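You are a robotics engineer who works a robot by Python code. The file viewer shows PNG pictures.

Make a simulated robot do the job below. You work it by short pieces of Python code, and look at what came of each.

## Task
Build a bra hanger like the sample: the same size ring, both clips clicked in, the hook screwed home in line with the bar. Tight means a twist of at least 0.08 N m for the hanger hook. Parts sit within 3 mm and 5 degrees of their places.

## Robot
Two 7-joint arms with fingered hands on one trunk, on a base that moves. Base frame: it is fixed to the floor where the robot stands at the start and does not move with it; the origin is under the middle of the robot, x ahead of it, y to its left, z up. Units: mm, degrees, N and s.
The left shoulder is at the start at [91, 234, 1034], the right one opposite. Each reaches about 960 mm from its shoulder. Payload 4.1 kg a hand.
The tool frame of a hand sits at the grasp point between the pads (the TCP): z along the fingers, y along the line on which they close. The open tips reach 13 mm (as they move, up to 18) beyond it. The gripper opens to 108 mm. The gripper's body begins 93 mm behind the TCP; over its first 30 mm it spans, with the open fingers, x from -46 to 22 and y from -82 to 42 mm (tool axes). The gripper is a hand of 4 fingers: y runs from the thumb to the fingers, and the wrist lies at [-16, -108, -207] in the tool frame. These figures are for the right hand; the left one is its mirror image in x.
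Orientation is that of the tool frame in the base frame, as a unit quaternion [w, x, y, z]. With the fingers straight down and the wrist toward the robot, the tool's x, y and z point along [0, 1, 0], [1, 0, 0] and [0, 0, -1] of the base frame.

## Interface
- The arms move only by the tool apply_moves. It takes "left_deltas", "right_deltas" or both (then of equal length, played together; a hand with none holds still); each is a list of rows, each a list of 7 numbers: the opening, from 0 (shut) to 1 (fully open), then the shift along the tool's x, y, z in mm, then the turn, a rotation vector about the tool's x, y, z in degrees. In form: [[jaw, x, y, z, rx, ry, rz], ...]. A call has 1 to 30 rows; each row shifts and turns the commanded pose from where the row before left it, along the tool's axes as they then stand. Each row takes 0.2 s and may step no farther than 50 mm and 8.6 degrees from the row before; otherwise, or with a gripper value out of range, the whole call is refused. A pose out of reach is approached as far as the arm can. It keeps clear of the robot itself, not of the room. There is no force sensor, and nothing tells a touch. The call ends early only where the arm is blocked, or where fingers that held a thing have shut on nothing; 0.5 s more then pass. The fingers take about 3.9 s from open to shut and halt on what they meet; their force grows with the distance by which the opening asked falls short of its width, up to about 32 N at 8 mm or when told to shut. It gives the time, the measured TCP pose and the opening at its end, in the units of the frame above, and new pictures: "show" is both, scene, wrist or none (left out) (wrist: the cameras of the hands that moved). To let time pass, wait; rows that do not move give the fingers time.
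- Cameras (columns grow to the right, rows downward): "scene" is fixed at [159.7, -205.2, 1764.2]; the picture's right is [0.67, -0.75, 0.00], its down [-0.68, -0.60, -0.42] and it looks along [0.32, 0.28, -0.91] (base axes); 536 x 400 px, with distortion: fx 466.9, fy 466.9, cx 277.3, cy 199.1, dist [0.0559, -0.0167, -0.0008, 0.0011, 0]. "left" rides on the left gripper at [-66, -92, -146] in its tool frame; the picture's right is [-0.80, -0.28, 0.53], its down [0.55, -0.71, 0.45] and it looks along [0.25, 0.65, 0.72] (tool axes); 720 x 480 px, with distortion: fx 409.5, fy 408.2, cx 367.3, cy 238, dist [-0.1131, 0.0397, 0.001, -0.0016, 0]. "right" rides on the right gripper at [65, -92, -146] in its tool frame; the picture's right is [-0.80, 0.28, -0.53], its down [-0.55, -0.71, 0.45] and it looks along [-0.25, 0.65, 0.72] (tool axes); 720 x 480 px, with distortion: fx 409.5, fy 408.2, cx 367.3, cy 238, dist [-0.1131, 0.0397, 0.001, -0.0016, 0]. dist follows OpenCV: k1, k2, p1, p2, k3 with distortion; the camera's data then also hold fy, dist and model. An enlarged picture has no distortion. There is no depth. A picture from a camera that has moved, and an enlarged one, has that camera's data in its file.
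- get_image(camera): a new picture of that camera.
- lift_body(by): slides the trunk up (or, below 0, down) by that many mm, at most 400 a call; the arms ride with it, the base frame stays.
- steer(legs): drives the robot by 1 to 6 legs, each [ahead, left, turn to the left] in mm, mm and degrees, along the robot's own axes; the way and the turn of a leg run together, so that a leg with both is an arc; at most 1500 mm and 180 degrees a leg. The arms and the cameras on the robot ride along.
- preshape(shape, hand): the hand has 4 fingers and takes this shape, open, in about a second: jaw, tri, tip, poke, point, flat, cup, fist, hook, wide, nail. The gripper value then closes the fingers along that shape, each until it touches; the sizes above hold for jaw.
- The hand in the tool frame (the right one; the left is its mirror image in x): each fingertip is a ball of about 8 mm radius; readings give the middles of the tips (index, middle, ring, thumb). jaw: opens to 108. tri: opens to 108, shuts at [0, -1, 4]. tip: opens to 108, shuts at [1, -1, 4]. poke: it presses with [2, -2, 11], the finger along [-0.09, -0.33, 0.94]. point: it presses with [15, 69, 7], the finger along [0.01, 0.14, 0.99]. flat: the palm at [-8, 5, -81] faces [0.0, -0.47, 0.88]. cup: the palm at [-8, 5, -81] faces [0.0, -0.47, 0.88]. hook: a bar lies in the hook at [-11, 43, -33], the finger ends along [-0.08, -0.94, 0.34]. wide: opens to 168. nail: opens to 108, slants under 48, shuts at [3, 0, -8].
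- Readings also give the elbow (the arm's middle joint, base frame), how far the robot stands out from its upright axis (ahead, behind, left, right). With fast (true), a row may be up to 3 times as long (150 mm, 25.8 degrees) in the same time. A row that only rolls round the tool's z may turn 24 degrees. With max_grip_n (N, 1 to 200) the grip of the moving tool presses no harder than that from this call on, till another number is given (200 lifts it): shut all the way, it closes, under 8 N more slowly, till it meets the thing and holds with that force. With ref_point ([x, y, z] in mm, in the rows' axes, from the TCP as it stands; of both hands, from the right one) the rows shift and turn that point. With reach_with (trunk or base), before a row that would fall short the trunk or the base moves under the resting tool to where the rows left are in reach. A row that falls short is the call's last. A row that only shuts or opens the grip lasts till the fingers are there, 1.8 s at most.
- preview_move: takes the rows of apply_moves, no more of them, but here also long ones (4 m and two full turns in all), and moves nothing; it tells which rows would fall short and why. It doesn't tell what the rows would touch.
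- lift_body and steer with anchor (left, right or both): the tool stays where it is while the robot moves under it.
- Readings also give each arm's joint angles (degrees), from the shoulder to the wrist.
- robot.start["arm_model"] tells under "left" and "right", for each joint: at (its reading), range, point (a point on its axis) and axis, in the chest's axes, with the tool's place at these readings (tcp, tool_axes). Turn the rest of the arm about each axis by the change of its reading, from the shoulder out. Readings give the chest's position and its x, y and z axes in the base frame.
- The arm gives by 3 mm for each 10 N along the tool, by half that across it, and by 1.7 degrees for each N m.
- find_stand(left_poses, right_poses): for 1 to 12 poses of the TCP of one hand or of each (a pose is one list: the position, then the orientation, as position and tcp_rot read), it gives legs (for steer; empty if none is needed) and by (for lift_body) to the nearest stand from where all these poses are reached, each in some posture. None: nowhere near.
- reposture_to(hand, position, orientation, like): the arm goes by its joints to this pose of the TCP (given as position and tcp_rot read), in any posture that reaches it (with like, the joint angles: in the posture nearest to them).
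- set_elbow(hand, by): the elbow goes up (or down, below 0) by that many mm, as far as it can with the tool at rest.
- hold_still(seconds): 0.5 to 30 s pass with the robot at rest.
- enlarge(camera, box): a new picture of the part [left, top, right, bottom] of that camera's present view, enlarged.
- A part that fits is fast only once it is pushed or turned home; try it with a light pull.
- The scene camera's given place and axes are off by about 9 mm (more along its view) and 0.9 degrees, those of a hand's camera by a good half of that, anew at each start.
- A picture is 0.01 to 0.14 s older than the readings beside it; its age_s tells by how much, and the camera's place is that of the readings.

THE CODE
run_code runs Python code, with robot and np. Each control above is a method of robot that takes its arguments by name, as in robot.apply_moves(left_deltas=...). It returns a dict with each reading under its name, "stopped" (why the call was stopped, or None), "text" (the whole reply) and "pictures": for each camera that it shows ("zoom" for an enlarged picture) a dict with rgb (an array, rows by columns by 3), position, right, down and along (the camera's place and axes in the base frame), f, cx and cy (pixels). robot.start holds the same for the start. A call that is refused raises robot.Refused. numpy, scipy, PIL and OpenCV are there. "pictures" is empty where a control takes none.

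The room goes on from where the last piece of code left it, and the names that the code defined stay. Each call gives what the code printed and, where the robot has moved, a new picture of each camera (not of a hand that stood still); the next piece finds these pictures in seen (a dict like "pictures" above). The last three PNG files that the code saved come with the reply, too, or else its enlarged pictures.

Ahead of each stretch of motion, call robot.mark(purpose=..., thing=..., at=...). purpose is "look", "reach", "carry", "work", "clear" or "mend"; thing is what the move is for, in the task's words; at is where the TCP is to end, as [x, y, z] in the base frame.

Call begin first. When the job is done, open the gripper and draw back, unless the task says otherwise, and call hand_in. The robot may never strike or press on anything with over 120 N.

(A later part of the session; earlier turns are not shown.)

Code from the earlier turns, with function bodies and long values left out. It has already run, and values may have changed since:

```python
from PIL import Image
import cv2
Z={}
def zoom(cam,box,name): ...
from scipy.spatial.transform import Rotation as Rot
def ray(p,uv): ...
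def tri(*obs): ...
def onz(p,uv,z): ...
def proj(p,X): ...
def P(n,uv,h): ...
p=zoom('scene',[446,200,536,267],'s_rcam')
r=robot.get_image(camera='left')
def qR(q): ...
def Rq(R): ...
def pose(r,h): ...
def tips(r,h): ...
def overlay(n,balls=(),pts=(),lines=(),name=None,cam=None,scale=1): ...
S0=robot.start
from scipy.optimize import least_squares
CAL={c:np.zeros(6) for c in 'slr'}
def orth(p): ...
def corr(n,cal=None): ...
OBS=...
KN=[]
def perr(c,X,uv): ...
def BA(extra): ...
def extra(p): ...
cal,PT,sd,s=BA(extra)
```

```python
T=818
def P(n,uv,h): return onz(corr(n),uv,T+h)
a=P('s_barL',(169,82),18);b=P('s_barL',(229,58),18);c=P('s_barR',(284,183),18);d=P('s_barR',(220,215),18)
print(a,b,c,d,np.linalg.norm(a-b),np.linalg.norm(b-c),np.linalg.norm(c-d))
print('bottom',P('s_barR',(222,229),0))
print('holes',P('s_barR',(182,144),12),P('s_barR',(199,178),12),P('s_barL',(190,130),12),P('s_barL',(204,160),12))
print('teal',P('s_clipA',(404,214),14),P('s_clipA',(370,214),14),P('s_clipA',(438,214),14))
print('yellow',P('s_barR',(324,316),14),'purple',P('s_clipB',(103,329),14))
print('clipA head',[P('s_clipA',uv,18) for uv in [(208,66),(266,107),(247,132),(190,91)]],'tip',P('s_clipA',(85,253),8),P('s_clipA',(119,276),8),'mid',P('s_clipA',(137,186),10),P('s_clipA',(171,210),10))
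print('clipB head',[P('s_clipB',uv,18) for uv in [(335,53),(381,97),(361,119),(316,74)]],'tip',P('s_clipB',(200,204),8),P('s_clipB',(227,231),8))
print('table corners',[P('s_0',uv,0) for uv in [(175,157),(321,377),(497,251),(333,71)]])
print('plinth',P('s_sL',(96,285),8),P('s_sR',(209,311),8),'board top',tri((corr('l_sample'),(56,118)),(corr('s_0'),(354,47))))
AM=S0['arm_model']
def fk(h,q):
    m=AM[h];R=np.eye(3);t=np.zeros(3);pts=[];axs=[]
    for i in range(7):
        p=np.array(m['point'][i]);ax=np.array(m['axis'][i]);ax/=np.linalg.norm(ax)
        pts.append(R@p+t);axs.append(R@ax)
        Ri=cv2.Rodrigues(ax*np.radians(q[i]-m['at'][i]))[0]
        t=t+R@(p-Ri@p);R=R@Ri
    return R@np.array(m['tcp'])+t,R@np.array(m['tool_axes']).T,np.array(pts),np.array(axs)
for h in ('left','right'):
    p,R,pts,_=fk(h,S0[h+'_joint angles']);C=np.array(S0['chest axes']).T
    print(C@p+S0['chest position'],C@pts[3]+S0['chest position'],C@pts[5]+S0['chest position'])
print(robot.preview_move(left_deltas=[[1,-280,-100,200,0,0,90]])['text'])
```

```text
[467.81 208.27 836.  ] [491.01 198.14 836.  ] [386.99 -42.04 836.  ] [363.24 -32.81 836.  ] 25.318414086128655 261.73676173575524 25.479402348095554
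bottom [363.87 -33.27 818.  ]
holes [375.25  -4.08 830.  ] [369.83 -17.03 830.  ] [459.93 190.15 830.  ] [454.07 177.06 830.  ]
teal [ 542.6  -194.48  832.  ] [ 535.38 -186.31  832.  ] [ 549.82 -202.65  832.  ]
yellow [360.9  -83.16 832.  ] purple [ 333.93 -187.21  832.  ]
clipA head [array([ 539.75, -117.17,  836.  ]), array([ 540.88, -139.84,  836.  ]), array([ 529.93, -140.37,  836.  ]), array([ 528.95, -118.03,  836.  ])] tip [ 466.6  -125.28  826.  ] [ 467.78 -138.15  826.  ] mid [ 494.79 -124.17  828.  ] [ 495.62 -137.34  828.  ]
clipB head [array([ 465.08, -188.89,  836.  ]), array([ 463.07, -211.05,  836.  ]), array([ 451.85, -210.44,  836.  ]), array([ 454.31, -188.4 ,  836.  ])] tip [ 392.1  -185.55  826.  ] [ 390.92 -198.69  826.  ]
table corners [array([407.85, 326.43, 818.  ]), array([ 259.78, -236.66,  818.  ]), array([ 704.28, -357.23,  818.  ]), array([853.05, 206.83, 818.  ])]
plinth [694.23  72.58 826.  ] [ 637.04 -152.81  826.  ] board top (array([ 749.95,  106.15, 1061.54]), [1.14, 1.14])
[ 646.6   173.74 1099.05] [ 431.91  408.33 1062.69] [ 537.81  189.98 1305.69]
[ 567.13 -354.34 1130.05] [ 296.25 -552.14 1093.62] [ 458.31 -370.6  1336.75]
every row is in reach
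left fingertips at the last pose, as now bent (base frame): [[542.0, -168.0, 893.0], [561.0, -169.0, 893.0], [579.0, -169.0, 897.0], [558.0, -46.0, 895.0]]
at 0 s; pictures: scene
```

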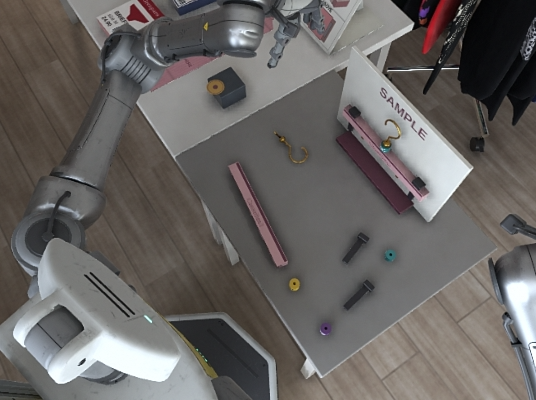

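```python
R0=np.array([[0,1,0],[1,0,0],[0,0,-1.]]).T
def rot(ax,deg):
    ax=np.array(ax,float);return Rot.from_rotvec(ax/np.linalg.norm(ax)*np.radians(deg)).as_matrix()
EX,EY,EZ=np.eye(3)
def down(yaw): return rot(EZ,yaw)@R0
CH0=np.array(S0['chest position'])+[5,-1.5,-2.3];CA=np.array(S0['chest axes']).T
def ik(h,p,R,q0,lift=0,it=60):
    q=np.array(q0,float);rg=np.array(AM[h]['range']);mid=rg.mean(1);hw=(rg[:,1]-rg[:,0])/2
    pc=CA.T@(np.array(p)-CH0-[0,0,lift]);Rc=CA.T@R
    for k in range(it):
        pp,RR,pts,axs=fk(h,q)
        e=np.r_[(pc-pp)/300,cv2.Rodrigues(Rc@RR.T)[0].ravel()]
        J=np.vstack([np.cross(axs,pp-pts).T/300,axs.T])
        Ji=J.T@np.linalg.inv(J@J.T+1e-4*np.eye(6))
        g=-((q-mid)/hw)**5*0.15*(k<it-8)
        dq=Ji@e+(np.eye(7)-Ji@J)@g
        dq*=min(1,.3/max(np.abs(dq).max(),1e-9))
        q=np.clip(q+np.degrees(dq),rg[:,0],rg[:,1])
    marg=np.minimum(q-rg[:,0],rg[:,1]-q).min()
    return q,np.linalg.norm(e),marg,CA@pts[3]+CH0+[0,0,lift]
def upright(az):
    d=rot(EZ,az)@EX;return np.stack([np.cross(EZ,d),EZ,d],1)
keysL=[('pickA',[535,-128,830],down(-87)@rot(EY,-15)),('insL',[490,175,830],down(-113)@rot(EY,-20)),('hold',[449,133,835],down(-23)),('air',[520,110,1005],upright(-45))]
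keysR=[('hold',[440,112,835],down(-23)),('pickB',[460,-200,830],down(85)@rot(EY,15)),('insR',[405,-25,830],down(67)@rot(EY,20)),('ring',[542,-194,830],down(30)),('ringon',[480,70,1030],down(20)),('hook',[610,170,830],down(-5)@rot(EY,25))]+[('scr%d'%y,[480,70,1100],down(y)) for y in (90,130,170,130,90,50,10,-30,-70)]
print((down(-87)@rot(EY,-15))[:,2],(down(85)@rot(EY,15))[:,2])
for lift in (0,150,300,400):
    print('lift',lift)
    for h,keys in (('left',keysL),('right',keysR)):
        q=S0[h+'_joint angles']
        for n,p,R in keys:
            q,e,m,el=ik(h,p,R,q,lift);print('  ',h,n,q.round(),round(e,3),round(m),el.round())
```

```text
[-0.26 -0.01 -0.97] [-0.26  0.02 -0.97]
lift 0
   left pickA [ 73.  26. -54. 100.  94. -71.   1.] 0.0 44 [466. 292. 950.]
   left insL [ 68.  60. -54. 108. 129. -88. -43.] 0.0 27 [ 378.  492. 1008.]
   left hold [ 65.  71. -66. 144.  47. -80.  81.] 0.412 0 [ 325.  542. 1022.]
   left air [  9.  21. -10. 126. -60.  13.  99.] 0.0 18 [169. 367. 664.]
   right hold [121.  17. -97. 127.  84. -86. 156.] 0.0 16 [ 422. -140. 1222.]
   right pickB [  90.   80. -104.  110.  -38.   52.  119.] 0.0 34 [ 300. -547. 1124.]
   right insR [ 114.   59. -130.  129.  -17.    9.  133.] 0.0 15 [ 379. -426. 1213.]
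   right ring [  91.   81. -101.  140.   51.  -45.   67.] 0.0 4 [ 294. -548. 1132.]
   right ringon [120.  46. -79. 129.  84. -75.  95.] 0.0 15 [ 393. -325. 1266.]
   right hook [ 80.  23. -76. 109.  39. -79. 119.] 0.0 35 [ 475. -262.  980.]
   right scr90 [102.  44. -49. 109. 114. -74.   6.] 0.0 35 [ 438. -348. 1170.]
   right scr130 [100.  33. -42.  91. 131. -93. -35.] 0.0 22 [ 461. -287. 1145.]
   right scr170 [ 109.   26.  -52.   74.  146. -112.  -74.] 0.0 3 [ 449. -221. 1189.]
   right scr130 [100.  33. -43.  91. 131. -92. -35.] 0.0 23 [ 460. -288. 1148.]
   right scr90 [101.  43. -48. 109. 114. -75.   7.] 0.0 35 [ 439. -347. 1166.]
   right scr50 [113.  49. -63. 121.  97. -71.  55.] 0.0 23 [ 402. -359. 1235.]
   right scr10 [129.  45. -77. 121.  95. -81.  97.] 0.0 23 [ 362. -308. 1309.]
   right scr-30 [142.  35. -90. 111. 111. -92. 127.] 0.0 23 [ 315. -223. 1361.]
   right scr-70 [ 151.   23. -102.   92.  134. -102.  148.] 0.0 13 [ 280. -136. 1371.]
lift 150
   left pickA [ 60.  21. -60.  94.  84. -65.  -8.] 0.0 44 [ 435.  285. 1006.]
   left insL [ 57.  54. -61. 104. 116. -82. -51.] 0.0 33 [ 372.  480. 1078.]
   left hold [ 37.  57. -69. 144.  18. -81.  70.] 0.061 0 [ 285.  520. 1001.]
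   left air [ -5.  10. -12. 114. -38.  33.  61.] 0.0 30 [ 72. 298. 785.]
   right hold [  93.    9. -101.  120.   60.  -99.  158.] 0.0 14 [ 470. -147. 1173.]
   right pickB [  74.   71. -106.  104.  -41.   40.  109.] 0.0 40 [ 334. -536. 1192.]
   right insR [  91.   51. -128.  123.  -12.   -3.  113.] 0.0 19 [ 429. -420. 1230.]
   right ring [ 66.  72. -97. 131.  24. -44.  74.] 0.0 13 [ 320. -547. 1164.]
   right ringon [103.  38. -87. 136.  59. -79. 106.] 0.0 8 [ 454. -312. 1300.]
   right hook [ 58.  15. -74.  98.  18. -75. 109.] 0.0 38 [ 420. -252.  973.]
   right scr90 [ 93.  46. -63. 122. 101. -58.   9.] 0.0 22 [ 444. -375. 1263.]
   right scr130 [ 87.  34. -51. 105. 122. -81. -38.] 0.0 34 [ 470. -319. 1211.]
   right scr170 [ 97.  27. -59.  89. 137. -99. -78.] 0.0 16 [ 473. -251. 1257.]
   right scr130 [ 88.  35. -52. 105. 122. -80. -38.] 0.0 35 [ 469. -320. 1217.]
   right scr90 [ 90.  44. -60. 122.  99. -62.   9.] 0.0 22 [ 449. -373. 1245.]
   right scr50 [ 98.  46. -71. 133.  73. -66.  66.] 0.0 11 [ 440. -366. 1293.]
   right scr10 [116.  40. -85. 133.  74. -80. 112.] 0.0 11 [ 422. -297. 1382.]
   right scr-30 [133.  29. -96. 123.  99. -84. 144.] 0.0 21 [ 372. -198. 1459.]
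   right scr-70 [ 144.   17. -107.  105.  130.  -85.  160.] 0.0 12 [ 318. -106. 1483.]
lift 300
   left pickA [ 51.  14. -64.  78.  79. -58. -23.] 0.0 37 [ 395.  254. 1088.]
   left insL [ 47.  43. -65.  89. 105. -78. -63.] 0.0 37 [ 361.  442. 1143.]
   left hold [ 10.  41. -57. 126.   3. -68.  48.] 0.0 18 [ 159.  464. 1015.]
   left air [ -6.  16. -24.  95. -12.  49.  30.] 0.0 39 [ 58. 331. 942.]
   right hold [  43.    3.  -89.   98.   10. -111.  121.] 0.0 4 [ 339. -199. 1031.]
   right pickB [  66.   58. -117.   92.  -25.   30.   86.] 0.0 30 [ 369. -497. 1263.]
   right insR [  68.   44. -121.  108.   -5.   -5.   93.] 0.0 26 [ 418. -419. 1232.]
   right ring [ 45.  60. -90. 113.  10. -39.  73.] 0.0 31 [ 305. -527. 1185.]
   right ringon [ 76.  30. -90. 131.  33. -87. 102.] 0.0 13 [ 465. -313. 1260.]
   right hook [ 41.   7. -72.  78.   2. -59. 102.] 0.0 30 [ 340. -223. 1029.]
   right scr90 [ 83.  43. -79. 125.  80. -47.  12.] 0.0 19 [ 452. -378. 1340.]
   right scr130 [ 78.  33. -64. 109. 111. -70. -44.] 0.0 35 [ 465. -332. 1290.]
   right scr170 [ 86.  24. -68.  94. 125. -90. -83.] 0.0 25 [ 479. -257. 1323.]
   right scr130 [ 77.  33. -63. 109. 111. -70. -44.] 0.0 35 [ 465. -332. 1289.]
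   right scr90 [ 76.  41. -70. 125.  78. -55.  10.] 0.0 19 [ 450. -379. 1292.]
   right scr50 [ 77.  39. -78. 134.  47. -70.  67.] 0.0 10 [ 455. -364. 1290.]
   right scr10 [ 94.  31. -92. 134.  49. -87. 118.] 0.0 10 [ 474. -284. 1382.]
   right scr-30 [ 113.   20. -100.  126.   79.  -89.  158.] 0.0 14 [ 449. -178. 1480.]
   right scr-70 [ 137.    4. -116.  108.  123.  -69.  170.] 0.0 2 [ 348.  -45. 1565.]
lift 400
   left pickA [ 48.   5. -65.  57.  83. -53. -40.] 0.0 28 [ 373.  204. 1163.]
   left insL [ 42.  33. -64.  71. 100. -77. -74.] 0.0 38 [ 352.  392. 1187.]
   left hold [  0.  29. -49. 109.  -2. -55.  36.] 0.0 35 [  95.  404. 1068.]
   left air [ -2.  18. -33.  76.  -0.  63.  18.] 0.0 41 [  90.  340. 1044.]
   right hold [ 24.  -3. -79.  78. -13. -95. 106.] 0.0 20 [ 230. -180. 1066.]
   right pickB [  56.   49. -116.   77.  -17.   30.   75.] 0.0 31 [ 367. -467. 1284.]
   right insR [  56.   37. -116.   92.   -9.    0.   89.] 0.0 31 [ 388. -404. 1244.]
   right ring [ 36.  51. -88.  96.   1. -31.  73.] 0.0 48 [ 286. -495. 1213.]
   right ringon [ 54.  25. -86. 121.  16. -88.  87.] 0.0 23 [ 404. -321. 1215.]
   right hook [ 35.  -1. -70.  57.  -7. -43. 102.] 0.0 22 [ 299. -182. 1103.]
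   right scr90 [ 76.  39. -88. 121.  67. -40.  13.] 0.0 23 [ 451. -371. 1381.]
   right scr130 [ 72.  31. -72. 106. 104. -64. -49.] 0.0 38 [ 458. -328. 1342.]
   right scr170 [ 78.  21. -74.  91. 117. -86. -88.] 0.0 29 [ 473. -251. 1363.]
   right scr130 [ 70.  30. -70. 106. 102. -66. -48.] 0.0 38 [ 454. -328. 1330.]
   right scr90 [ 64.  36. -73. 121.  66. -55.   6.] 0.0 23 [ 431. -376. 1305.]
   right scr50 [ 59.  33. -77. 128.  33. -72.  58.] 0.0 16 [ 420. -362. 1266.]
   right scr10 [ 72.  26. -91. 128.  31. -95. 109.] 0.0 16 [ 460. -295. 1326.]
   right scr-30 [  94.   16. -101.  121.   63.  -98.  158.] 0.0 14 [ 477. -189. 1443.]
   right scr-70 [ 133.   -7. -125.  104.  122.  -58.  172.] 0.015 0 [ 350.    9. 1602.]
at 0 s; pictures: none, as the robot has not moved
```

```python
for dx,dy,lift in [(0,0,350),(-120,0,200),(-120,0,280),(-120,80,250),(-180,80,200)]:
    print('base',dx,dy,'lift',lift)
    for h,keys in (('left',keysL),('right',keysR)):
        q=S0[h+'_joint angles'];out=[]
        for n,p,R in keys:
            q,e,m,el=ik(h,np.array(p)-[dx,dy,0],R,q,lift);out.append('%s:%d%s'%(n,m,'!' if e>.01 else ''))
        print('  ',h,' '.join(out))
print(robot.find_stand(left_poses=[list(map(float,p))+Rq(R) for n,p,R in keysL],right_poses=[list(map(float,p))+Rq(R) for n,p,R in keysR[:9]])['text'])
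```

```text
base 0 0 lift 350
   left pickA:33 insL:37 hold:26 air:40
   right hold:11 pickB:26 insR:29 ring:38 ringon:17 hook:26 scr90:20 scr130:35 scr170:27 scr130:35 scr90:20 scr50:12 scr10:12 scr-30:13 scr-70:0
base -120 0 lift 200
   left pickA:30 insL:24 hold:21 air:36
   right hold:16 pickB:41 insR:31 ring:37 ringon:27 hook:31 scr90:43 scr130:27 scr170:6 scr130:27 scr90:43 scr50:30 scr10:27 scr-30:29 scr-70:19
base -120 0 lift 280
   left pickA:17 insL:24 hold:30 air:38
   right hold:15 pickB:40 insR:35 ring:40 ringon:30 hook:25 scr90:42 scr130:31 scr170:11 scr130:32 scr90:42 scr50:29 scr10:28 scr-30:27 scr-70:13
base -120 80 lift 250
   left pickA:10! insL:0! hold:0! air:0!
   right hold:12 pickB:45 insR:42 ring:27 ringon:21 hook:38 scr90:37 scr130:28 scr170:11 scr130:29 scr90:37 scr50:23 scr10:19 scr-30:25 scr-70:13
base -180 80 lift 200
   left pickA:8! insL:9 hold:0! air:0!
   right hold:18 pickB:47 insR:47 ring:19 ringon:31 hook:38 scr90:45 scr130:19 scr170:0! scr130:20 scr90:44 scr50:36 scr10:31 scr-30:28 scr-70:23
legs: []
by: 100.0
at 0 s; pictures: scene
```

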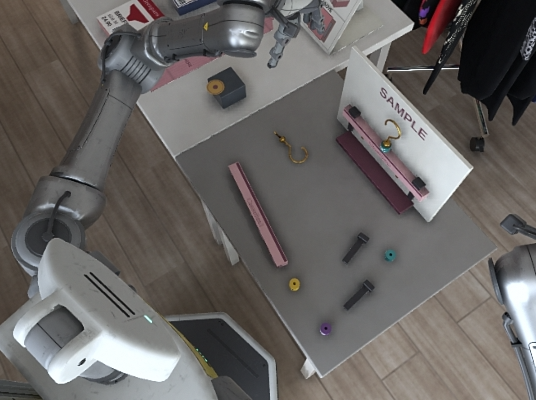

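```python
zoom('scene',[215,185,305,252],'s_barM')
robot.mark(purpose='reach',thing='clip',at=[535,-128,830])
r=robot.lift_body(by=330,anchor='both');print(r['text'])
r=robot.preshape(shape='tip',hand='left');print(r['text'])
LAST=r
```

```text
time_s: 5.7
left_position: [650.9, 172.8, 1096.3]
left_tcp_rot: [-0.002, 0.707, 0.707, 0.0]
left_width: 107.4
left_shape: jaw
left_fingertips: [[-9.1, 61.3, 4.7], [10.3, 62.6, 3.9], [27.9, 62.0, 1.0], [6.6, -60.5, 1.5]]
left_joint angles: [47.2, 44.9, -46.0, 118.5, 34.2, -91.7, 64.8]
left_elbow: [358.6, 454.7, 1186.1]
right_position: [572.2, -356.1, 1127.1]
right_tcp_rot: [-0.001, 0.707, 0.707, 0.0]
right_width: 107.8
right_shape: jaw
right_fingertips: [[9.3, 61.9, 4.2], [-10.3, 62.1, 3.9], [-27.8, 62.2, 1.0], [-6.7, -61.5, 2.3]]
right_joint angles: [26.5, 72.4, -25.9, 131.6, 48.8, -78.3, 56.5]
right_elbow: [204.2, -588.3, 1253.4]
trunk travel left (down, up): [-853.0, 87.0]
robot x, y, heading: [1.2, -3.6, -0.2]
stands out: [733.0, 289.0, 531.0, 669.0]
chest position: [4.6, -1.4, 1345.0]
chest axes: [[1.0, 0.0, -0.0037], [0.0, 1.0, 0.0007], [0.0037, -0.0007, 1.0]]
time_s: 6.6
left_position: [651.0, 172.9, 1096.7]
left_tcp_rot: [-0.001, 0.707, 0.708, 0.0]
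left_width: 101.0
left_shape: tip
left_fingertips: [[-1.0, 60.4, 3.0], [10.3, -4.4, -50.6], [26.9, -6.9, -55.3], [6.6, -60.5, 1.5]]
left_joint angles: [47.2, 44.9, -46.0, 118.5, 34.2, -91.8, 64.9]
left_elbow: [358.6, 454.7, 1186.1]
right_position: [572.3, -356.1, 1127.4]
right_tcp_rot: [-0.001, 0.707, 0.707, 0.0]
right_width: 107.8
right_shape: jaw
right_fingertips: [[9.3, 61.9, 4.2], [-10.3, 62.1, 3.9], [-27.8, 62.2, 1.0], [-6.7, -61.5, 2.3]]
right_joint angles: [26.5, 72.5, -25.9, 131.6, 48.8, -78.3, 56.5]
right_elbow: [204.2, -588.3, 1253.4]
trunk travel left (down, up): [-853.0, 87.0]
robot x, y, heading: [1.2, -3.6, -0.2]
stands out: [722.0, 289.0, 531.0, 669.0]
chest position: [4.7, -1.4, 1345.0]
chest axes: [[1.0, 0.0, -0.0037], [0.0, 1.0, 0.0008], [0.0037, -0.0008, 1.0]]
at 7 s; pictures: scene, left, s_barM.png
```

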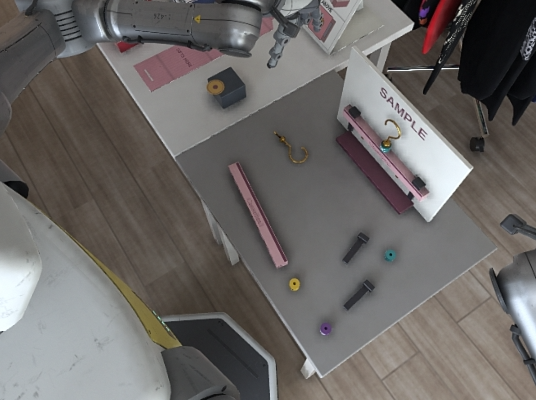

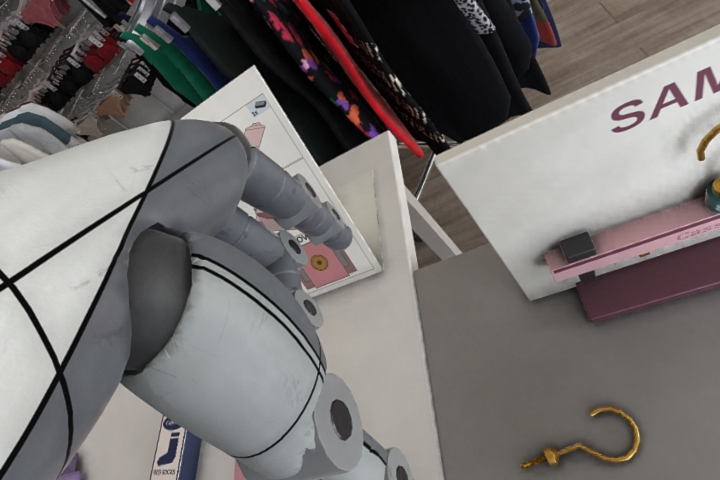

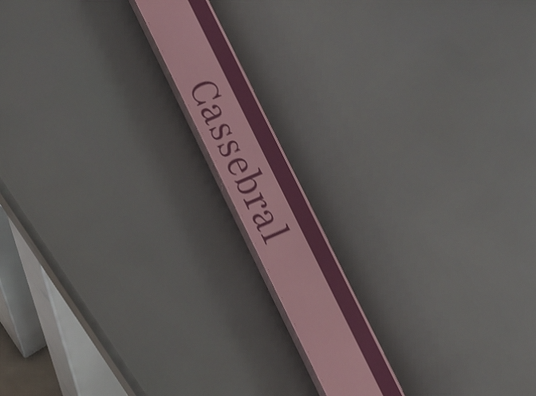

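```python
from scipy.interpolate import PchipInterpolator
CMD={h:list(pose(LAST,h))+[1.0] for h in ('left','right')}
def rv(R): return np.degrees(Rot.from_matrix(R).as_rotvec())
def dense(h,wps):
    ps=[CMD[h][0]];Rs=[CMD[h][1]];js=[CMD[h][2]]
    for p,R,j in wps:
        ps.append(ps[-1] if p is None else np.array(p,float));Rs.append(Rs[-1] if R is None else R);js.append(js[-1] if j is None else j)
    return ps,Rs,js
def plan(h,wps,step=35,ang=7.5,n=None):
    ps,Rs,js=dense(h,wps)
    L=[max(np.linalg.norm(ps[i+1]-ps[i])/step,np.linalg.norm(rv(Rs[i].T@Rs[i+1]))/ang,1e-3) for i in range(len(ps)-1)]
    s=np.r_[0,np.cumsum(L)]
    pf=PchipInterpolator(s,np.array(ps))
    def at(t):
        i=min(np.searchsorted(s,t,side='right')-1,len(L)-1);f=(t-s[i])/L[i]
        return pf(t),Rs[i]@Rot.from_rotvec(np.radians(rv(Rs[i].T@Rs[i+1]))*f).as_matrix(),js[i+1]
    def samp(n):
        x=np.arange(1,n+1)/n;x=x-0.6*np.sin(2*np.pi*x)/(2*np.pi)*(n>2)*0.5
        return [at(t*s[-1]) for t in x]
    if n is not None: return samp(n)
    n=max(1,int(np.ceil(s[-1]*1.15)))
    while True:
        out=samp(n);rw=np.array(rows(h,out))
        if np.linalg.norm(rw[:,1:4],axis=1).max()<49.5 and np.linalg.norm(rw[:,4:],axis=1).max()<8.55: return out
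        n+=1
def rows(h,seq):
    p,R,_=CMD[h];out=[]
    for p2,R2,j in seq:
        out.append([float(j)]+[float(x) for x in R.T@(p2-p)]+[float(x) for x in rv(R.T@R2)]);p,R=p2,R2
    return out
def rep(r,hs=('left','right')):
    print('t',r['time_s'],'stopped',r['stopped'])
    for h in hs:
        p,R=pose(r,h)
        print(h,p,'err',p-CMD[h][0],rv(R@CMD[h][1].T),'w',r[h+'_width'],'tips',r[h+'_fingertips'],'q',r[h+'_joint angles'],'el',r[h+'_elbow'])
def go(left=None,right=None,step=35,ang=7.5,n=None,preview=False,**kw):
    global LAST
    w={h:x for h,x in (('left',left),('right',right)) if x is not None}
    N=max([len(plan(h,x,step,ang)) for h,x in w.items()]+[n or 0])
    seq={h:plan(h,x,step,ang,N) for h,x in w.items()}
    if preview:
        print(N,robot.preview_move(**{h+'_deltas':rows(h,s[:30]) for h,s in seq.items()})['text']);return
    for k in range(0,N,30):
        r=robot.apply_moves(**{h+'_deltas':rows(h,s[k:k+30]) for h,s in seq.items()},**kw)
        for h,s in seq.items(): CMD[h]=list(s[k:k+30][-1])
        LAST=r
        if r['stopped']: print(r['text']);break
    rep(r,list(w));return r
w=[([568,-55,965],down(-62)@rot(EY,-14),0.5)]
go(left=w,preview=True)
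r=go(left=w);print(r['text'])
```

```text
10 every row is in reach
left fingertips at the last pose, as now bent (base frame): [[595.0, -110.0, 963.0], [585.0, -41.0, 1012.0], [600.0, -29.0, 1017.0], [544.0, 2.0, 961.0]]
t 12.2 stopped None
left [568.3 -55.8 963.5] err [ 0.3 -0.8 -1.5] [-0.16 -0.07  0.01] w 54.3 tips [[-0.1, 33.6, 4.0], [9.4, -3.6, -50.1], [27.2, -7.0, -60.2], [3.3, -35.0, 2.8]] q [48.2, 29.0, -58.2, 102.7, 62.4, -59.1, 13.2] el [379.3, 358.1, 1138.8]
time_s: 12.2
left_position: [568.3, -55.8, 963.5]
left_tcp_rot: [0.031, 0.963, 0.24, -0.118]
left_width: 54.3
left_shape: tip
left_fingertips: [[-0.1, 33.6, 4.0], [9.4, -3.6, -50.1], [27.2, -7.0, -60.2], [3.3, -35.0, 2.8]]
left_joint angles: [48.2, 29.0, -58.2, 102.7, 62.4, -59.1, 13.2]
left_elbow: [379.3, 358.1, 1138.8]
right_position: [572.3, -356.5, 1127.4]
right_tcp_rot: [-0.001, 0.707, 0.707, 0.0]
right_width: 107.8
right_shape: jaw
right_fingertips: [[9.3, 61.9, 4.2], [-10.3, 62.1, 3.9], [-27.8, 62.2, 1.0], [-6.7, -61.5, 2.3]]
right_joint angles: [26.6, 72.4, -25.9, 131.6, 48.8, -78.4, 56.6]
right_elbow: [204.2, -588.3, 1253.4]
left joints allow a turn about the tool's z of: [170.0, -160.0]
trunk travel left (down, up): [-853.0, 87.0]
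robot x, y, heading: [1.2, -3.6, -0.2]
stands out: [654.0, 289.0, 427.0, 669.0]
chest position: [4.5, -0.7, 1345.3]
chest axes: [[1.0, 0.0, -0.0038], [0.0, 1.0, 0.0014], [0.0038, -0.0014, 1.0]]
at 12 s; pictures: scene, left
```

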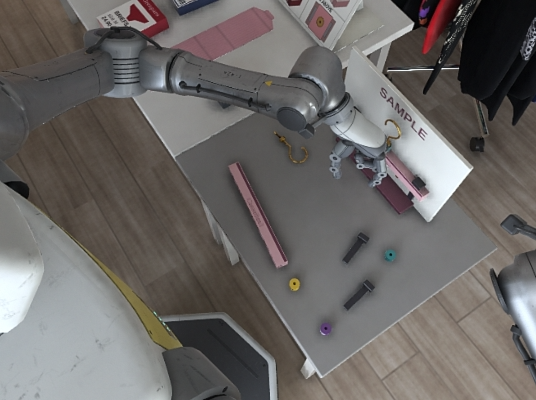

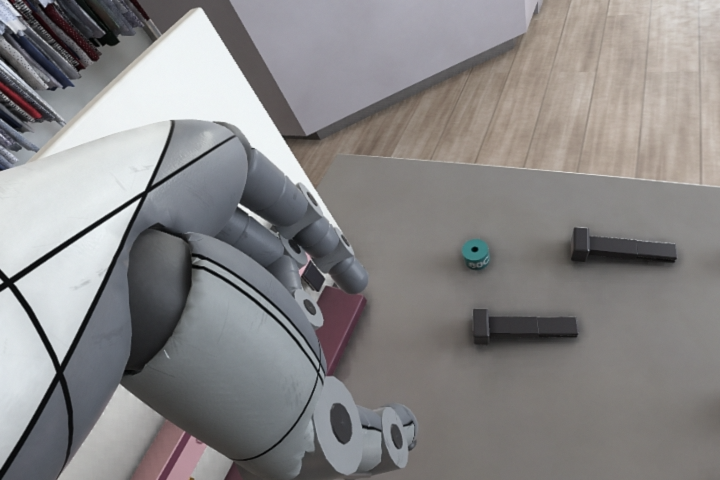

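```python
S1=LAST;Z['l_1']=seen['left']
zoom('left',[465,287,585,367],'l_1A')
zoom('left',[562,207,682,287],'l_1B')
zoom('left',[416,215,536,295],'l_1ring')
```

```text
at 12 s; pictures: l_1A.png, l_1B.png, l_1ring.png
```

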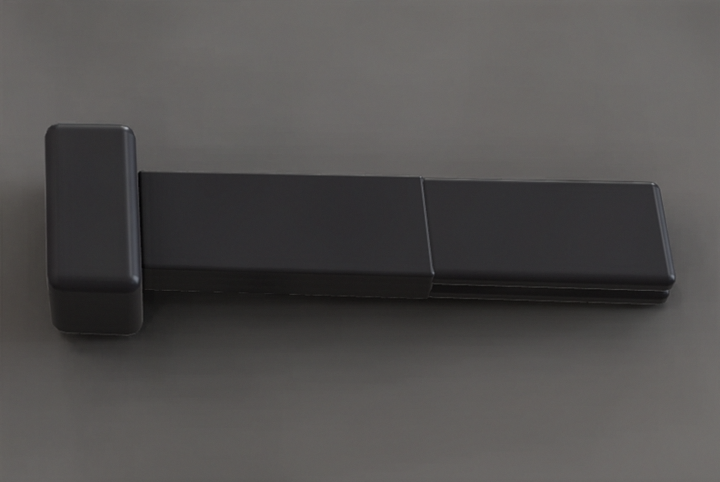

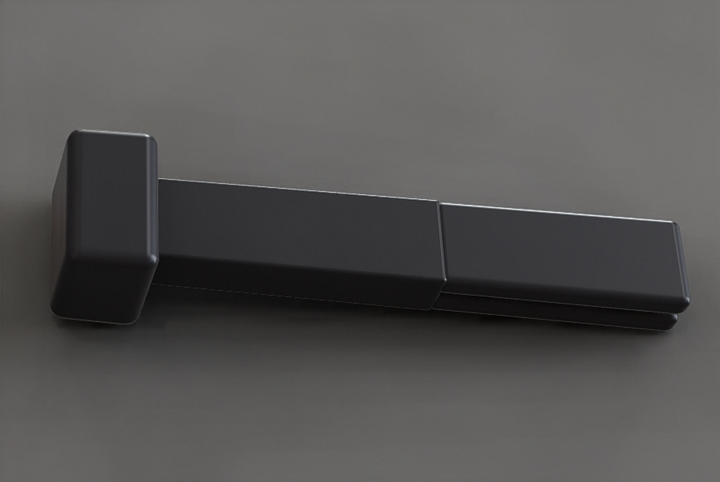

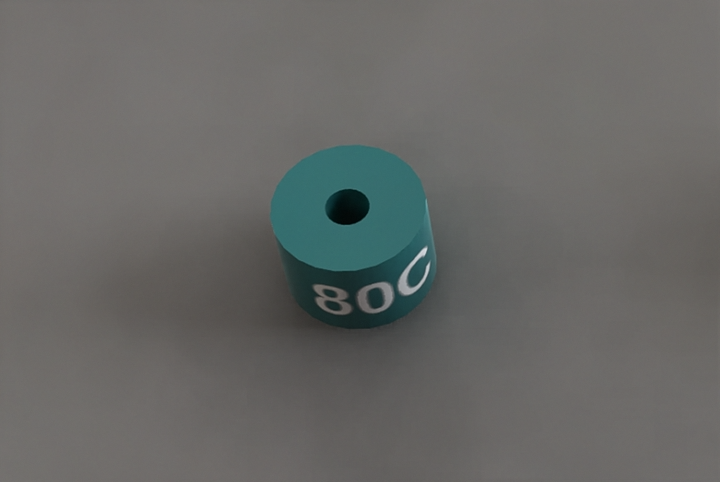

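```python
zoom('scene',[315,135,405,202],'s_1f')
zoom('left',[280,130,400,210],'l_1c')
zoom('right',[205,260,325,340],'r_1c')
```

```text
at 12 s; pictures: s_1f.png, l_1c.png, r_1c.png
```

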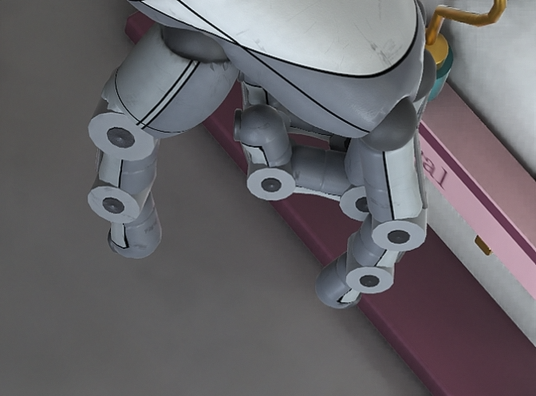

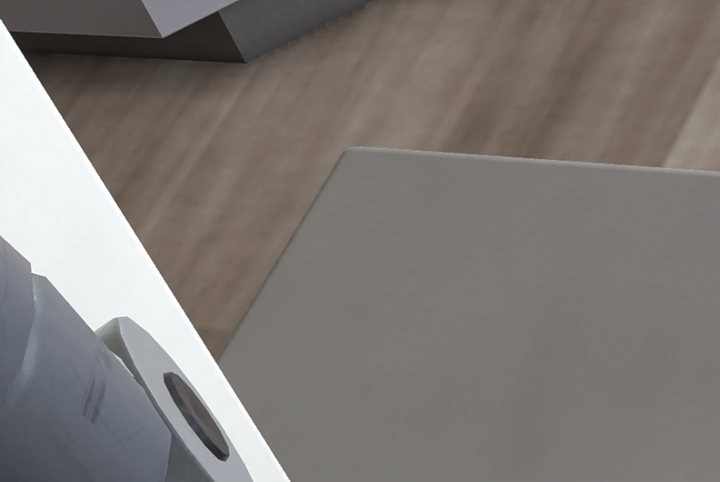

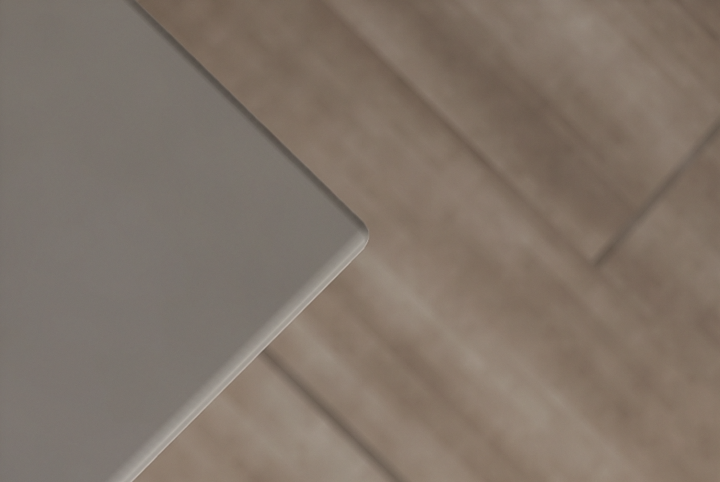

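```python
OBS['ring'].append(('l_1ring',(347.5,206.5)))
OBS['Af']=[('l_1A',(420,178)),('s_clipA',(171,210))]
OBS['An']=[('l_1A',(433,274)),('s_clipA',(137,186))]
OBS['Ah']=[('l_1A',(92,204)),('s_clipA',(228,99))]
OBS['Bf']=[('l_1B',(437,201)),('s_clipB',(281,178))]
OBS['Bn']=[('l_1B',(445,280)),('s_clipB',(254,151))]
OBS['Bh']=[('l_1B',(112,195)),('s_clipB',(348,86))]
OBS['tabc']=[('s_rcam',(306,283)),('r_1c',(366,235)),('l_1c',(346,149))]
t=tips(S1,'left');KN+=[('s_1f',(340,285),t[0]),('s_1f',(135,233),t[3])]
cal,PT,sd,s=BA(extra);CAL.update(cal)
print(cal,sd[0],s.cost)
for k in PT: print(k,PT[k],sd[1][k],[perr(corr(n),PT[k],uv) for n,uv in OBS[k]])
print(np.linalg.norm(PT['sLtf']-PT['sRtf']))
for n,uv,X in KN: print(n,perr(corr(n),X,uv))
```

```text
{'s': array([ -0.18,   0.45,   0.18,   0.5 ,   7.41, -19.59]), 'l': array([ 0.53,  0.2 ,  0.1 , -2.19, -2.24, 14.45]), 'r': array([ 0.09, -0.06,  0.04,  0.28,  0.97,  1.23])} {'s': array([0.21, 0.19, 0.13, 3.41, 3.63, 3.13]), 'l': array([0.24, 0.21, 0.17, 1.25, 1.26, 1.48]), 'r': array([0.22, 0.25, 0.19, 1.44, 1.32, 1.97])} 17.680281321917995
ring [ 546.74 -195.05  821.31] [1.1  1.29 2.6 ] [array([-0.17,  0.13]), array([ 0.15, -0.1 ]), array([0.03, 0.06])]
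htip [618.49 199.49 812.14] [1.12 1.28 3.29] [array([-0.01, -0.  ]), array([ 0.01, -0.01])]
hend [632.05 123.44 807.27] [1.07 0.96 3.01] [array([0.15, 0.47]), array([-0.38,  0.05])]
helb [613.48 145.51 810.09] [1.11 1.01 3.14] [array([-0.01, -0.  ]), array([ 0.  , -0.01])]
sLtf [725.7   84.99 903.88] [1.5  0.94 2.58] [array([ 0.3 , -0.26]), array([0.11, 0.38])]
sLtb [743.16  80.76 903.93] [1.58 0.96 2.58] [array([0.15, 0.09]), array([-0.11,  0.13])]
sLbf [726.26  85.15 879.44] [1.56 0.97 2.84] [array([-0.42,  0.16]), array([-0.01, -0.47])]
sRtf [ 658.76 -173.24  903.85] [1.7  1.13 2.59] [array([ 0.45, -0.19]), array([-0.36,  0.18])]
sRtb [ 676.03 -177.99  903.95] [1.78 1.13 2.59] [array([-0.26,  0.05]), array([ 0.21, -0.04])]
sRbf [ 658.17 -174.11  879.45] [1.75 1.16 2.84] [array([-0.06, -0.02]), array([0.05, 0.02])]
bR [ 670.36 -212.92  805.5 ] [1.72 1.38 2.99] [array([0.13, 0.09]), array([-0.12, -0.09])]
bL [754.93 112.75 805.51] [1.46 1.2  2.99] [array([ 0.04, -0.69]), array([0.47, 0.19])]
shend [705.3  -27.66 969.55] [1.61 0.8  2.27] [array([-0.21,  0.2 ]), array([-0.1 , -0.29])]
tabc [ 719.24 -357.89  804.15] [2.11 2.   3.05] [array([ 0.06, -0.22]), array([-0.03,  0.03]), array([ 0.15, -0.09])]
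card [907.34 257.32 794.21] [ 7.36  4.36 10.33] [array([-0.04,  0.06]), array([-0.04, -0.07])]
Af [ 500.28 -136.85  814.34] [0.87 1.09 2.77] [array([-0.13, -0.1 ]), array([-0.17,  0.05])]
An [ 499.47 -123.55  814.55] [0.84 1.04 2.8 ] [array([-0.04, -0.03]), array([-0.05,  0.01])]
Ah [ 540.48 -128.44  822.34] [0.93 1.04 2.79] [array([0.03, 0.02]), array([ 0.03, -0.02])]
Bf [ 421.47 -202.15  814.65] [1.03 1.44 2.62] [array([-0.07, -0.06]), array([-0.1 ,  0.02])]
Bn [ 422.88 -188.81  814.77] [1.   1.38 2.62] [array([0.01, 0.01]), array([ 0.02, -0.  ])]
Bh [ 462.7  -200.29  822.19] [0.99 1.39 2.59] [array([0.05, 0.03]), array([ 0.06, -0.02])]
266.76450870581493
s_lhand [0.64 0.72]
s_lhand [ 1.02 -1.33]
s_lhand [0.04 0.37]
s_lhand [ 0.21 -1.39]
l_card [0.35 0.79]
l_card [-1.03 -0.03]
l_card [0.32 1.48]
r_fing [ 0.31 -0.33]
r_fing [ 1.46 -0.  ]
r_fing [-0.43  0.75]
s_1f [-0.77  1.16]
s_1f [0.43 1.08]
at 12 s; pictures: none, as the robot has not moved
```

```python
zoom('left',[250,180,460,330],'l_1f')
zoom('left',[290,370,455,480],'l_1t')
t=tips(S1,'left')
overlay('l_1f',balls=[(t[0],7.5)],cam=corr('l_1f'))
overlay('l_1t',balls=[(t[3],7.5)],cam=corr('l_1t'))
overlay('s_1f',balls=[(t[3],7.5),(t[0],7.5),(t[1],7.5)],cam=corr('s_1f'),scale=2)
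```

```text
at 12 s; pictures: ov_l_1f.png, ov_l_1t.png, ov_s_1f.png
```

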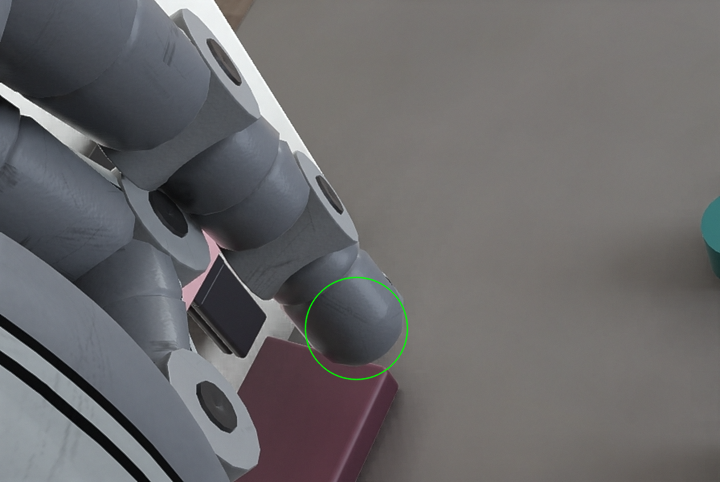

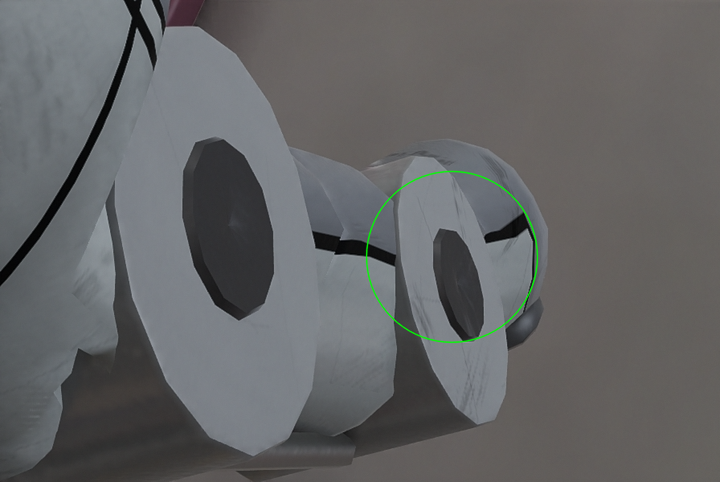

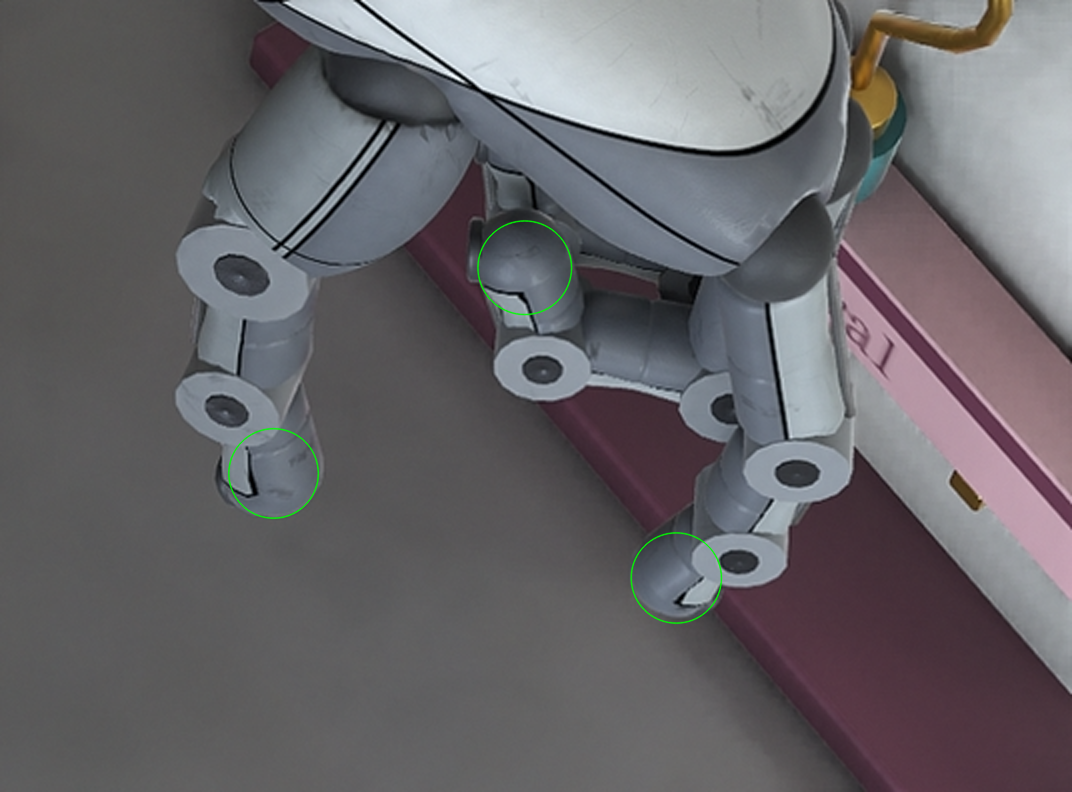

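```python
OBS['p1']=[('l_1f',(225,61)),('s_1f',(398.3,236.3))]
OBS['p2']=[('l_1f',(330,194)),('s_1f',(369.3,280.5))]
OBS['p3']=[('l_1f',(217,406)),('s_1f',(270.8,184.5))]
OBS['p4']=[('l_1t',(233,226)),('s_1f',(120,137.3))]
OBS['p5']=[('l_1t',(461,283)),('s_1f',(113.3,205))]
KN+=[('l_1f',(354,317),t[0]),('l_1t',(451,236),t[3])]
GRP={}
def grp(n):
    if n[0]=='s': return None
    return n[0]+str(np.round(Z[n]['position'],1))
def BA(extra):
    names=list(OBS)
    gs=sorted({grp(n) for k in names for n,uv in OBS[k]}-{None})
    x0=np.concatenate([CAL[c] for c in 'slr']+[tri(*[(corr(n),uv) for n,uv in OBS[k]])[0] for k in names]+[np.zeros(6*len(gs))])
    o=18+3*len(names)
    def un(x): return {c:x[6*i:6*i+6] for i,c in enumerate('slr')},{k:x[18+3*i:21+3*i] for i,k in enumerate(names)},{g:x[o+6*i:o+6*i+6] for i,g in enumerate(gs)}
    def f(x):
        cal,pt,ge=un(x);cs={};res=[]
        def C(n):
            if n not in cs: cs[n]=corr(n,{n[0]:cal[n[0]]+ge.get(grp(n),0)})
            return cs[n]
        for k in names:
            for n,uv in OBS[k]: res+=list(perr(C(n),pt[k],uv)/(0.35 if n[0]=='s' else .25))
        for n,uv,X in KN: res+=list(perr(corr(n,cal),X,uv)/1.5)
        res+=list(cal['s']/[.6,.6,.6,6,6,20])+list(cal['l']/[.35,.35,.35,3,3,12])+list(cal['r']/[.35,.35,.35,3,3,12])
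        for g in gs: res+=list(ge[g]/[.05,.05,.05,.3,.3,.3])
        res+=extra(pt)
        return np.array(res)
    s=least_squares(f,x0,loss='soft_l1',f_scale=2)
    cal,pt,ge=un(s.x);sd=un(np.sqrt(np.diag(np.linalg.inv(s.jac.T@s.jac))));GRP.update(ge)
    return cal,pt,sd,s
def extra(p):
    return [(p['sLtf'][2]-p['sRtf'][2])/.3,(p['sLtb'][2]-p['sRtb'][2])/.3,(p['sLtb'][2]-p['sLtf'][2])/.3,(p['sLbf'][2]-p['sRbf'][2])/.3,(p['bL'][2]-p['bR'][2])/.5,(p['tabc'][2]-p['bR'][2]+1)/1,(p['Ah'][2]-p['Bh'][2])/.2,(p['hend'][2]-p['bL'][2]-1.5)/1]
cal,PT,sd,s=BA(extra);CAL.update(cal)
print(cal,sd[0],s.cost,GRP)
for k in PT: print(k,PT[k],sd[1][k])
print(np.linalg.norm(PT['sLtf']-PT['sRtf']))
for n,uv,X in KN: print(n,perr(corr(n),X,uv))
```

```text
{'s': array([ -0.2 ,   0.41,   0.16,   1.21,   7.3 , -20.21]), 'l': array([ 0.53,  0.23, -0.01, -2.48, -1.55, 15.23]), 'r': array([ 0.08, -0.08,  0.03,  0.48,  1.14,  2.33])} {'s': array([0.17, 0.17, 0.12, 3.03, 2.92, 2.59]), 'l': array([0.2 , 0.15, 0.14, 0.73, 0.93, 1.22]), 'r': array([0.2 , 0.24, 0.18, 1.34, 1.18, 2.01])} 21.340383458568986 {'l[ 500.3   10.5 1121.8]': array([ 0.01,  0.01, -0.  ,  0.03, -0.04,  0.04]), 'l[ 561.4  105.6 1241.3]': array([ 0.01, -0.  ,  0.  , -0.07, -0.06,  0.  ]), 'r[ 480.3 -290.2 1274.6]': array([ 0.  , -0.01,  0.  , -0.04,  0.01,  0.01]), 'r[ 480.3 -290.7 1274.5]': array([-0.  ,  0.  , -0.  ,  0.  ,  0.01, -0.  ])}
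ring [ 547.15 -195.41  820.26] [1.02 1.03 2.31]
htip [618.73 199.79 810.94] [1.   1.11 2.65]
hend [632.29 123.5  806.4 ] [1.   0.87 2.66]
helb [613.8  145.76 808.79] [0.98 0.9  2.6 ]
sLtf [726.63  85.34 902.33] [1.31 0.82 2.26]
sLtb [743.99  81.09 902.43] [1.38 0.84 2.26]
sLbf [726.85  85.61 877.91] [1.34 0.85 2.41]
sRtf [ 659.76 -173.5   902.26] [1.43 0.88 2.27]
sRtb [ 676.81 -178.18  902.49] [1.5  0.89 2.27]
sRbf [ 658.96 -174.33  877.93] [1.45 0.91 2.41]
bR [ 671.37 -213.2   803.34] [1.56 1.12 2.78]
bL [756.09 113.29 803.36] [1.4  1.07 2.77]
shend [706.1  -27.57 968.15] [1.4  0.61 2.  ]
tabc [ 720.25 -358.53  802.44] [1.94 1.69 2.79]
card [908.8  258.42 791.68] [5.17 3.15 7.35]
Af [ 500.48 -137.11  813.23] [0.83 0.88 2.36]
An [ 499.69 -123.81  813.45] [0.8  0.84 2.36]
Ah [ 540.8  -128.69  821.16] [0.87 0.81 2.27]
Bf [ 421.64 -202.61  813.65] [0.91 1.19 2.33]
Bn [ 423.07 -189.27  813.77] [0.89 1.14 2.32]
Bh [ 462.98 -200.74  821.16] [0.91 1.14 2.27]
p1 [ 585.81  -97.07 1006.42] [0.96 0.73 1.44]
p2 [581.71 -95.39 979.47] [0.93 0.71 1.54]
p3 [578.59 -53.85 998.32] [0.94 0.63 1.55]
p4 [ 547.13  -13.26 1023.19] [1.01 0.63 1.92]
p5 [545.16 -17.54 986.29] [0.86 0.59 1.86]
267.32906037374187
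s_lhand [0.58 0.6 ]
s_lhand [ 0.98 -1.45]
s_lhand [0.   0.25]
s_lhand [ 0.14 -1.54]
l_card [0.52 0.06]
l_card [-0.94 -0.75]
l_card [0.34 0.75]
r_fing [ 0.2  -0.58]
r_fing [ 1.41 -0.19]
r_fing [-0.39  0.6 ]
s_1f [-1.01  0.94]
s_1f [0.24 0.84]
l_1f [0.42 0.97]
l_1t [0.18 1.47]
at 12 s; pictures: none, as the robot has not moved
```

```python
def clip_pts(d):
    H,W,D,L1,L,w,t=d
    return dict(snt=(-L1,w/2,t/2),snb=(-L1,w/2,-t/2),sft=(-L1,-w/2,t/2),tft=(-L,-w/2,t/2),tnt=(-L,w/2,t/2),tnb=(-L,w/2,-t/2),
      hfl=(H,-W/2,D/2),hfr=(0,-W/2,D/2),hnl=(H,W/2,D/2),hnr=(0,W/2,D/2),hnlb=(H,W/2,-D/2),hnrb=(0,W/2,-D/2),hc=(H/2,0,D/2))
oA=[('l_1A',dict(snt=(433,274),snb=(429,299),sft=(420,178),tft=(659,182),tnt=(676,281),tnb=(668,305),hfl=(45,124),hfr=(135,125),hnl=(47,286),hnr=(143,288),hnlb=(52,334),hnrb=(142,336))),
    ('s_clipA',dict(snt=(137,186),sft=(171,210),hc=(228,99)))]
oB=[('l_1B',dict(snt=(445,280),snb=(431,309),sft=(437,201),tft=(678,221),tnt=(692,302),tnb=(674,331),hfl=(68,129),hfr=(156,136),hnl=(65,254),hnr=(160,261),hnlb=(49,318),hnrb=(137,326))),
    ('s_clipB',dict(snt=(254,151),sft=(281,178),hc=(348,86)))]
def T6(x): return np.array(x[:3]),rot(EZ,x[3])@rot(EY,x[4])@rot(EX,x[5])
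def f(x):
    m=clip_pts(x[:7]);res=[]
    for o,xx in ((oA,x[7:13]),(oB,x[13:19])):
        p,R=T6(xx)
        for n,d in o:
            c=corr(n)
            for k,uv in d.items(): res+=list(perr(c,p+R@m[k],uv))
        res.append(xx[5])
    return res
s=least_squares(f,[12,22,18,36,64,13,7,535,-128,812,3,-5,0,457,-200,812,-6,-5,0]);print(s.x,np.abs(s.fun).max())
CD=s.x[:7];cA=s.x[7:13];cB=s.x[13:19]
c=corr('l_1ring');z=PT['ring'][2]
print('ring OD',np.linalg.norm(onz(c,(271,212),z)-onz(c,(426,202),z)),'ID',np.linalg.norm(onz(c,(325,207),z)-onz(c,(370,206),z)))
top=onz(c,(349,271),z)
for h in (14,15,16,17): print(h,proj(c,top-[0,0,h]))
```

```text
[  11.73   22.66   16.91   35.51   63.52   13.4     7.27  535.73 -128.83  812.22    2.5    -4.59    0.    457.84 -200.08  812.41   -6.66   -4.21
    0.16] 0.3659065922745892
ring OD 21.650140605413082 ID 6.29309804576559
14 [[360.65 322.51]]
15 [[361.45 326.07]]
16 [[362.26 329.61]]
17 [[363.05 333.14]]
at 12 s; pictures: none, as the robot has not moved
```

```python
T=804
pA,RA=T6(cA)
RgL=RA@down(-90)@rot(EY,-25)
gp=pA+RA@[8.2,0,1]
MIDL=np.array([0.8,-0.6,3.0])
pg=gp-RgL@MIDL
print(pg,RgL[:,2])
robot.mark(purpose='reach',thing='clip',at=[float(x) for x in pg])
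r=go(left=[(pg+[3,2,32],RgL,0.36)],step=30,ang=6)
S2=r
zoom('left',[330,270,570,430],'l_2')
zoom('scene',[318,200,408,267],'s_2')
```

```text
[ 544.14 -129.06  816.96] [-0.35 -0.02 -0.94]
t 13.9 stopped None
left [ 545.8 -127.4  850.4] err [-1.34 -0.34  1.44] [-0.14 -0.02 -0.03] w 40.2 tips [[-0.2, 25.7, 3.8], [9.4, -3.6, -50.1], [26.8, -8.3, -60.3], [2.3, -26.8, 3.8]] q [53.0, 10.2, -61.9, 66.9, 87.9, -61.6, -31.6] el [396.6, 229.9, 1128.1]
at 14 s; pictures: scene, left, l_2.png, s_2.png
```

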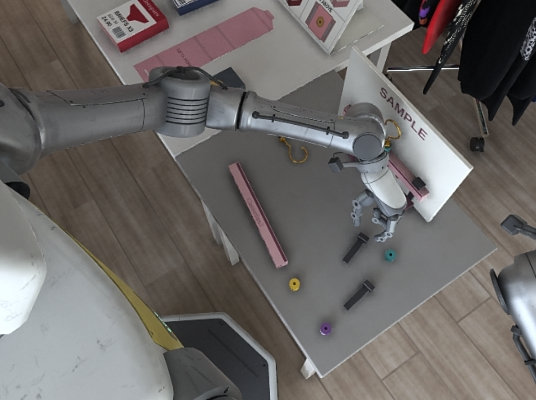

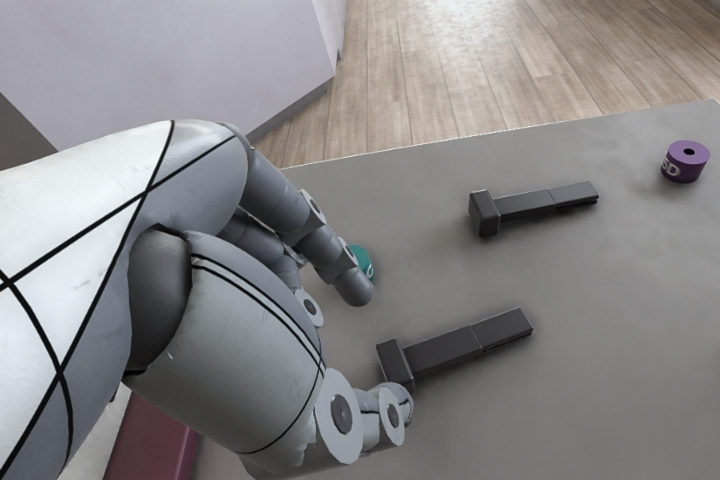

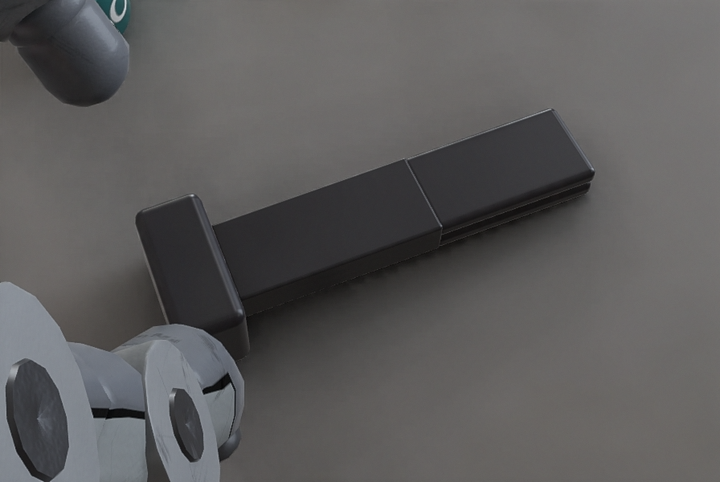

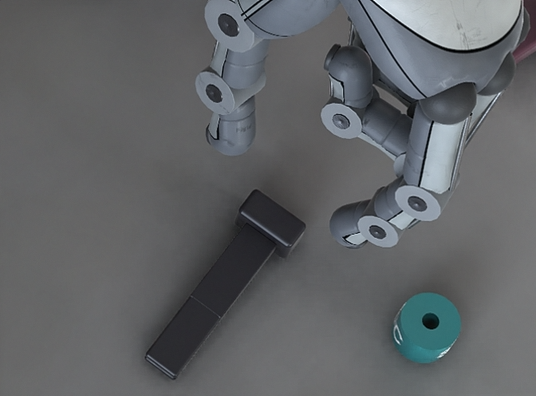

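```python
zoom('left',[460,160,610,260],'l_2B')
zoom('left',[600,120,720,200],'l_2P')
zoom('left',[270,185,465,315],'l_2f')
```

```text
at 14 s; pictures: l_2B.png, l_2P.png, l_2f.png
```

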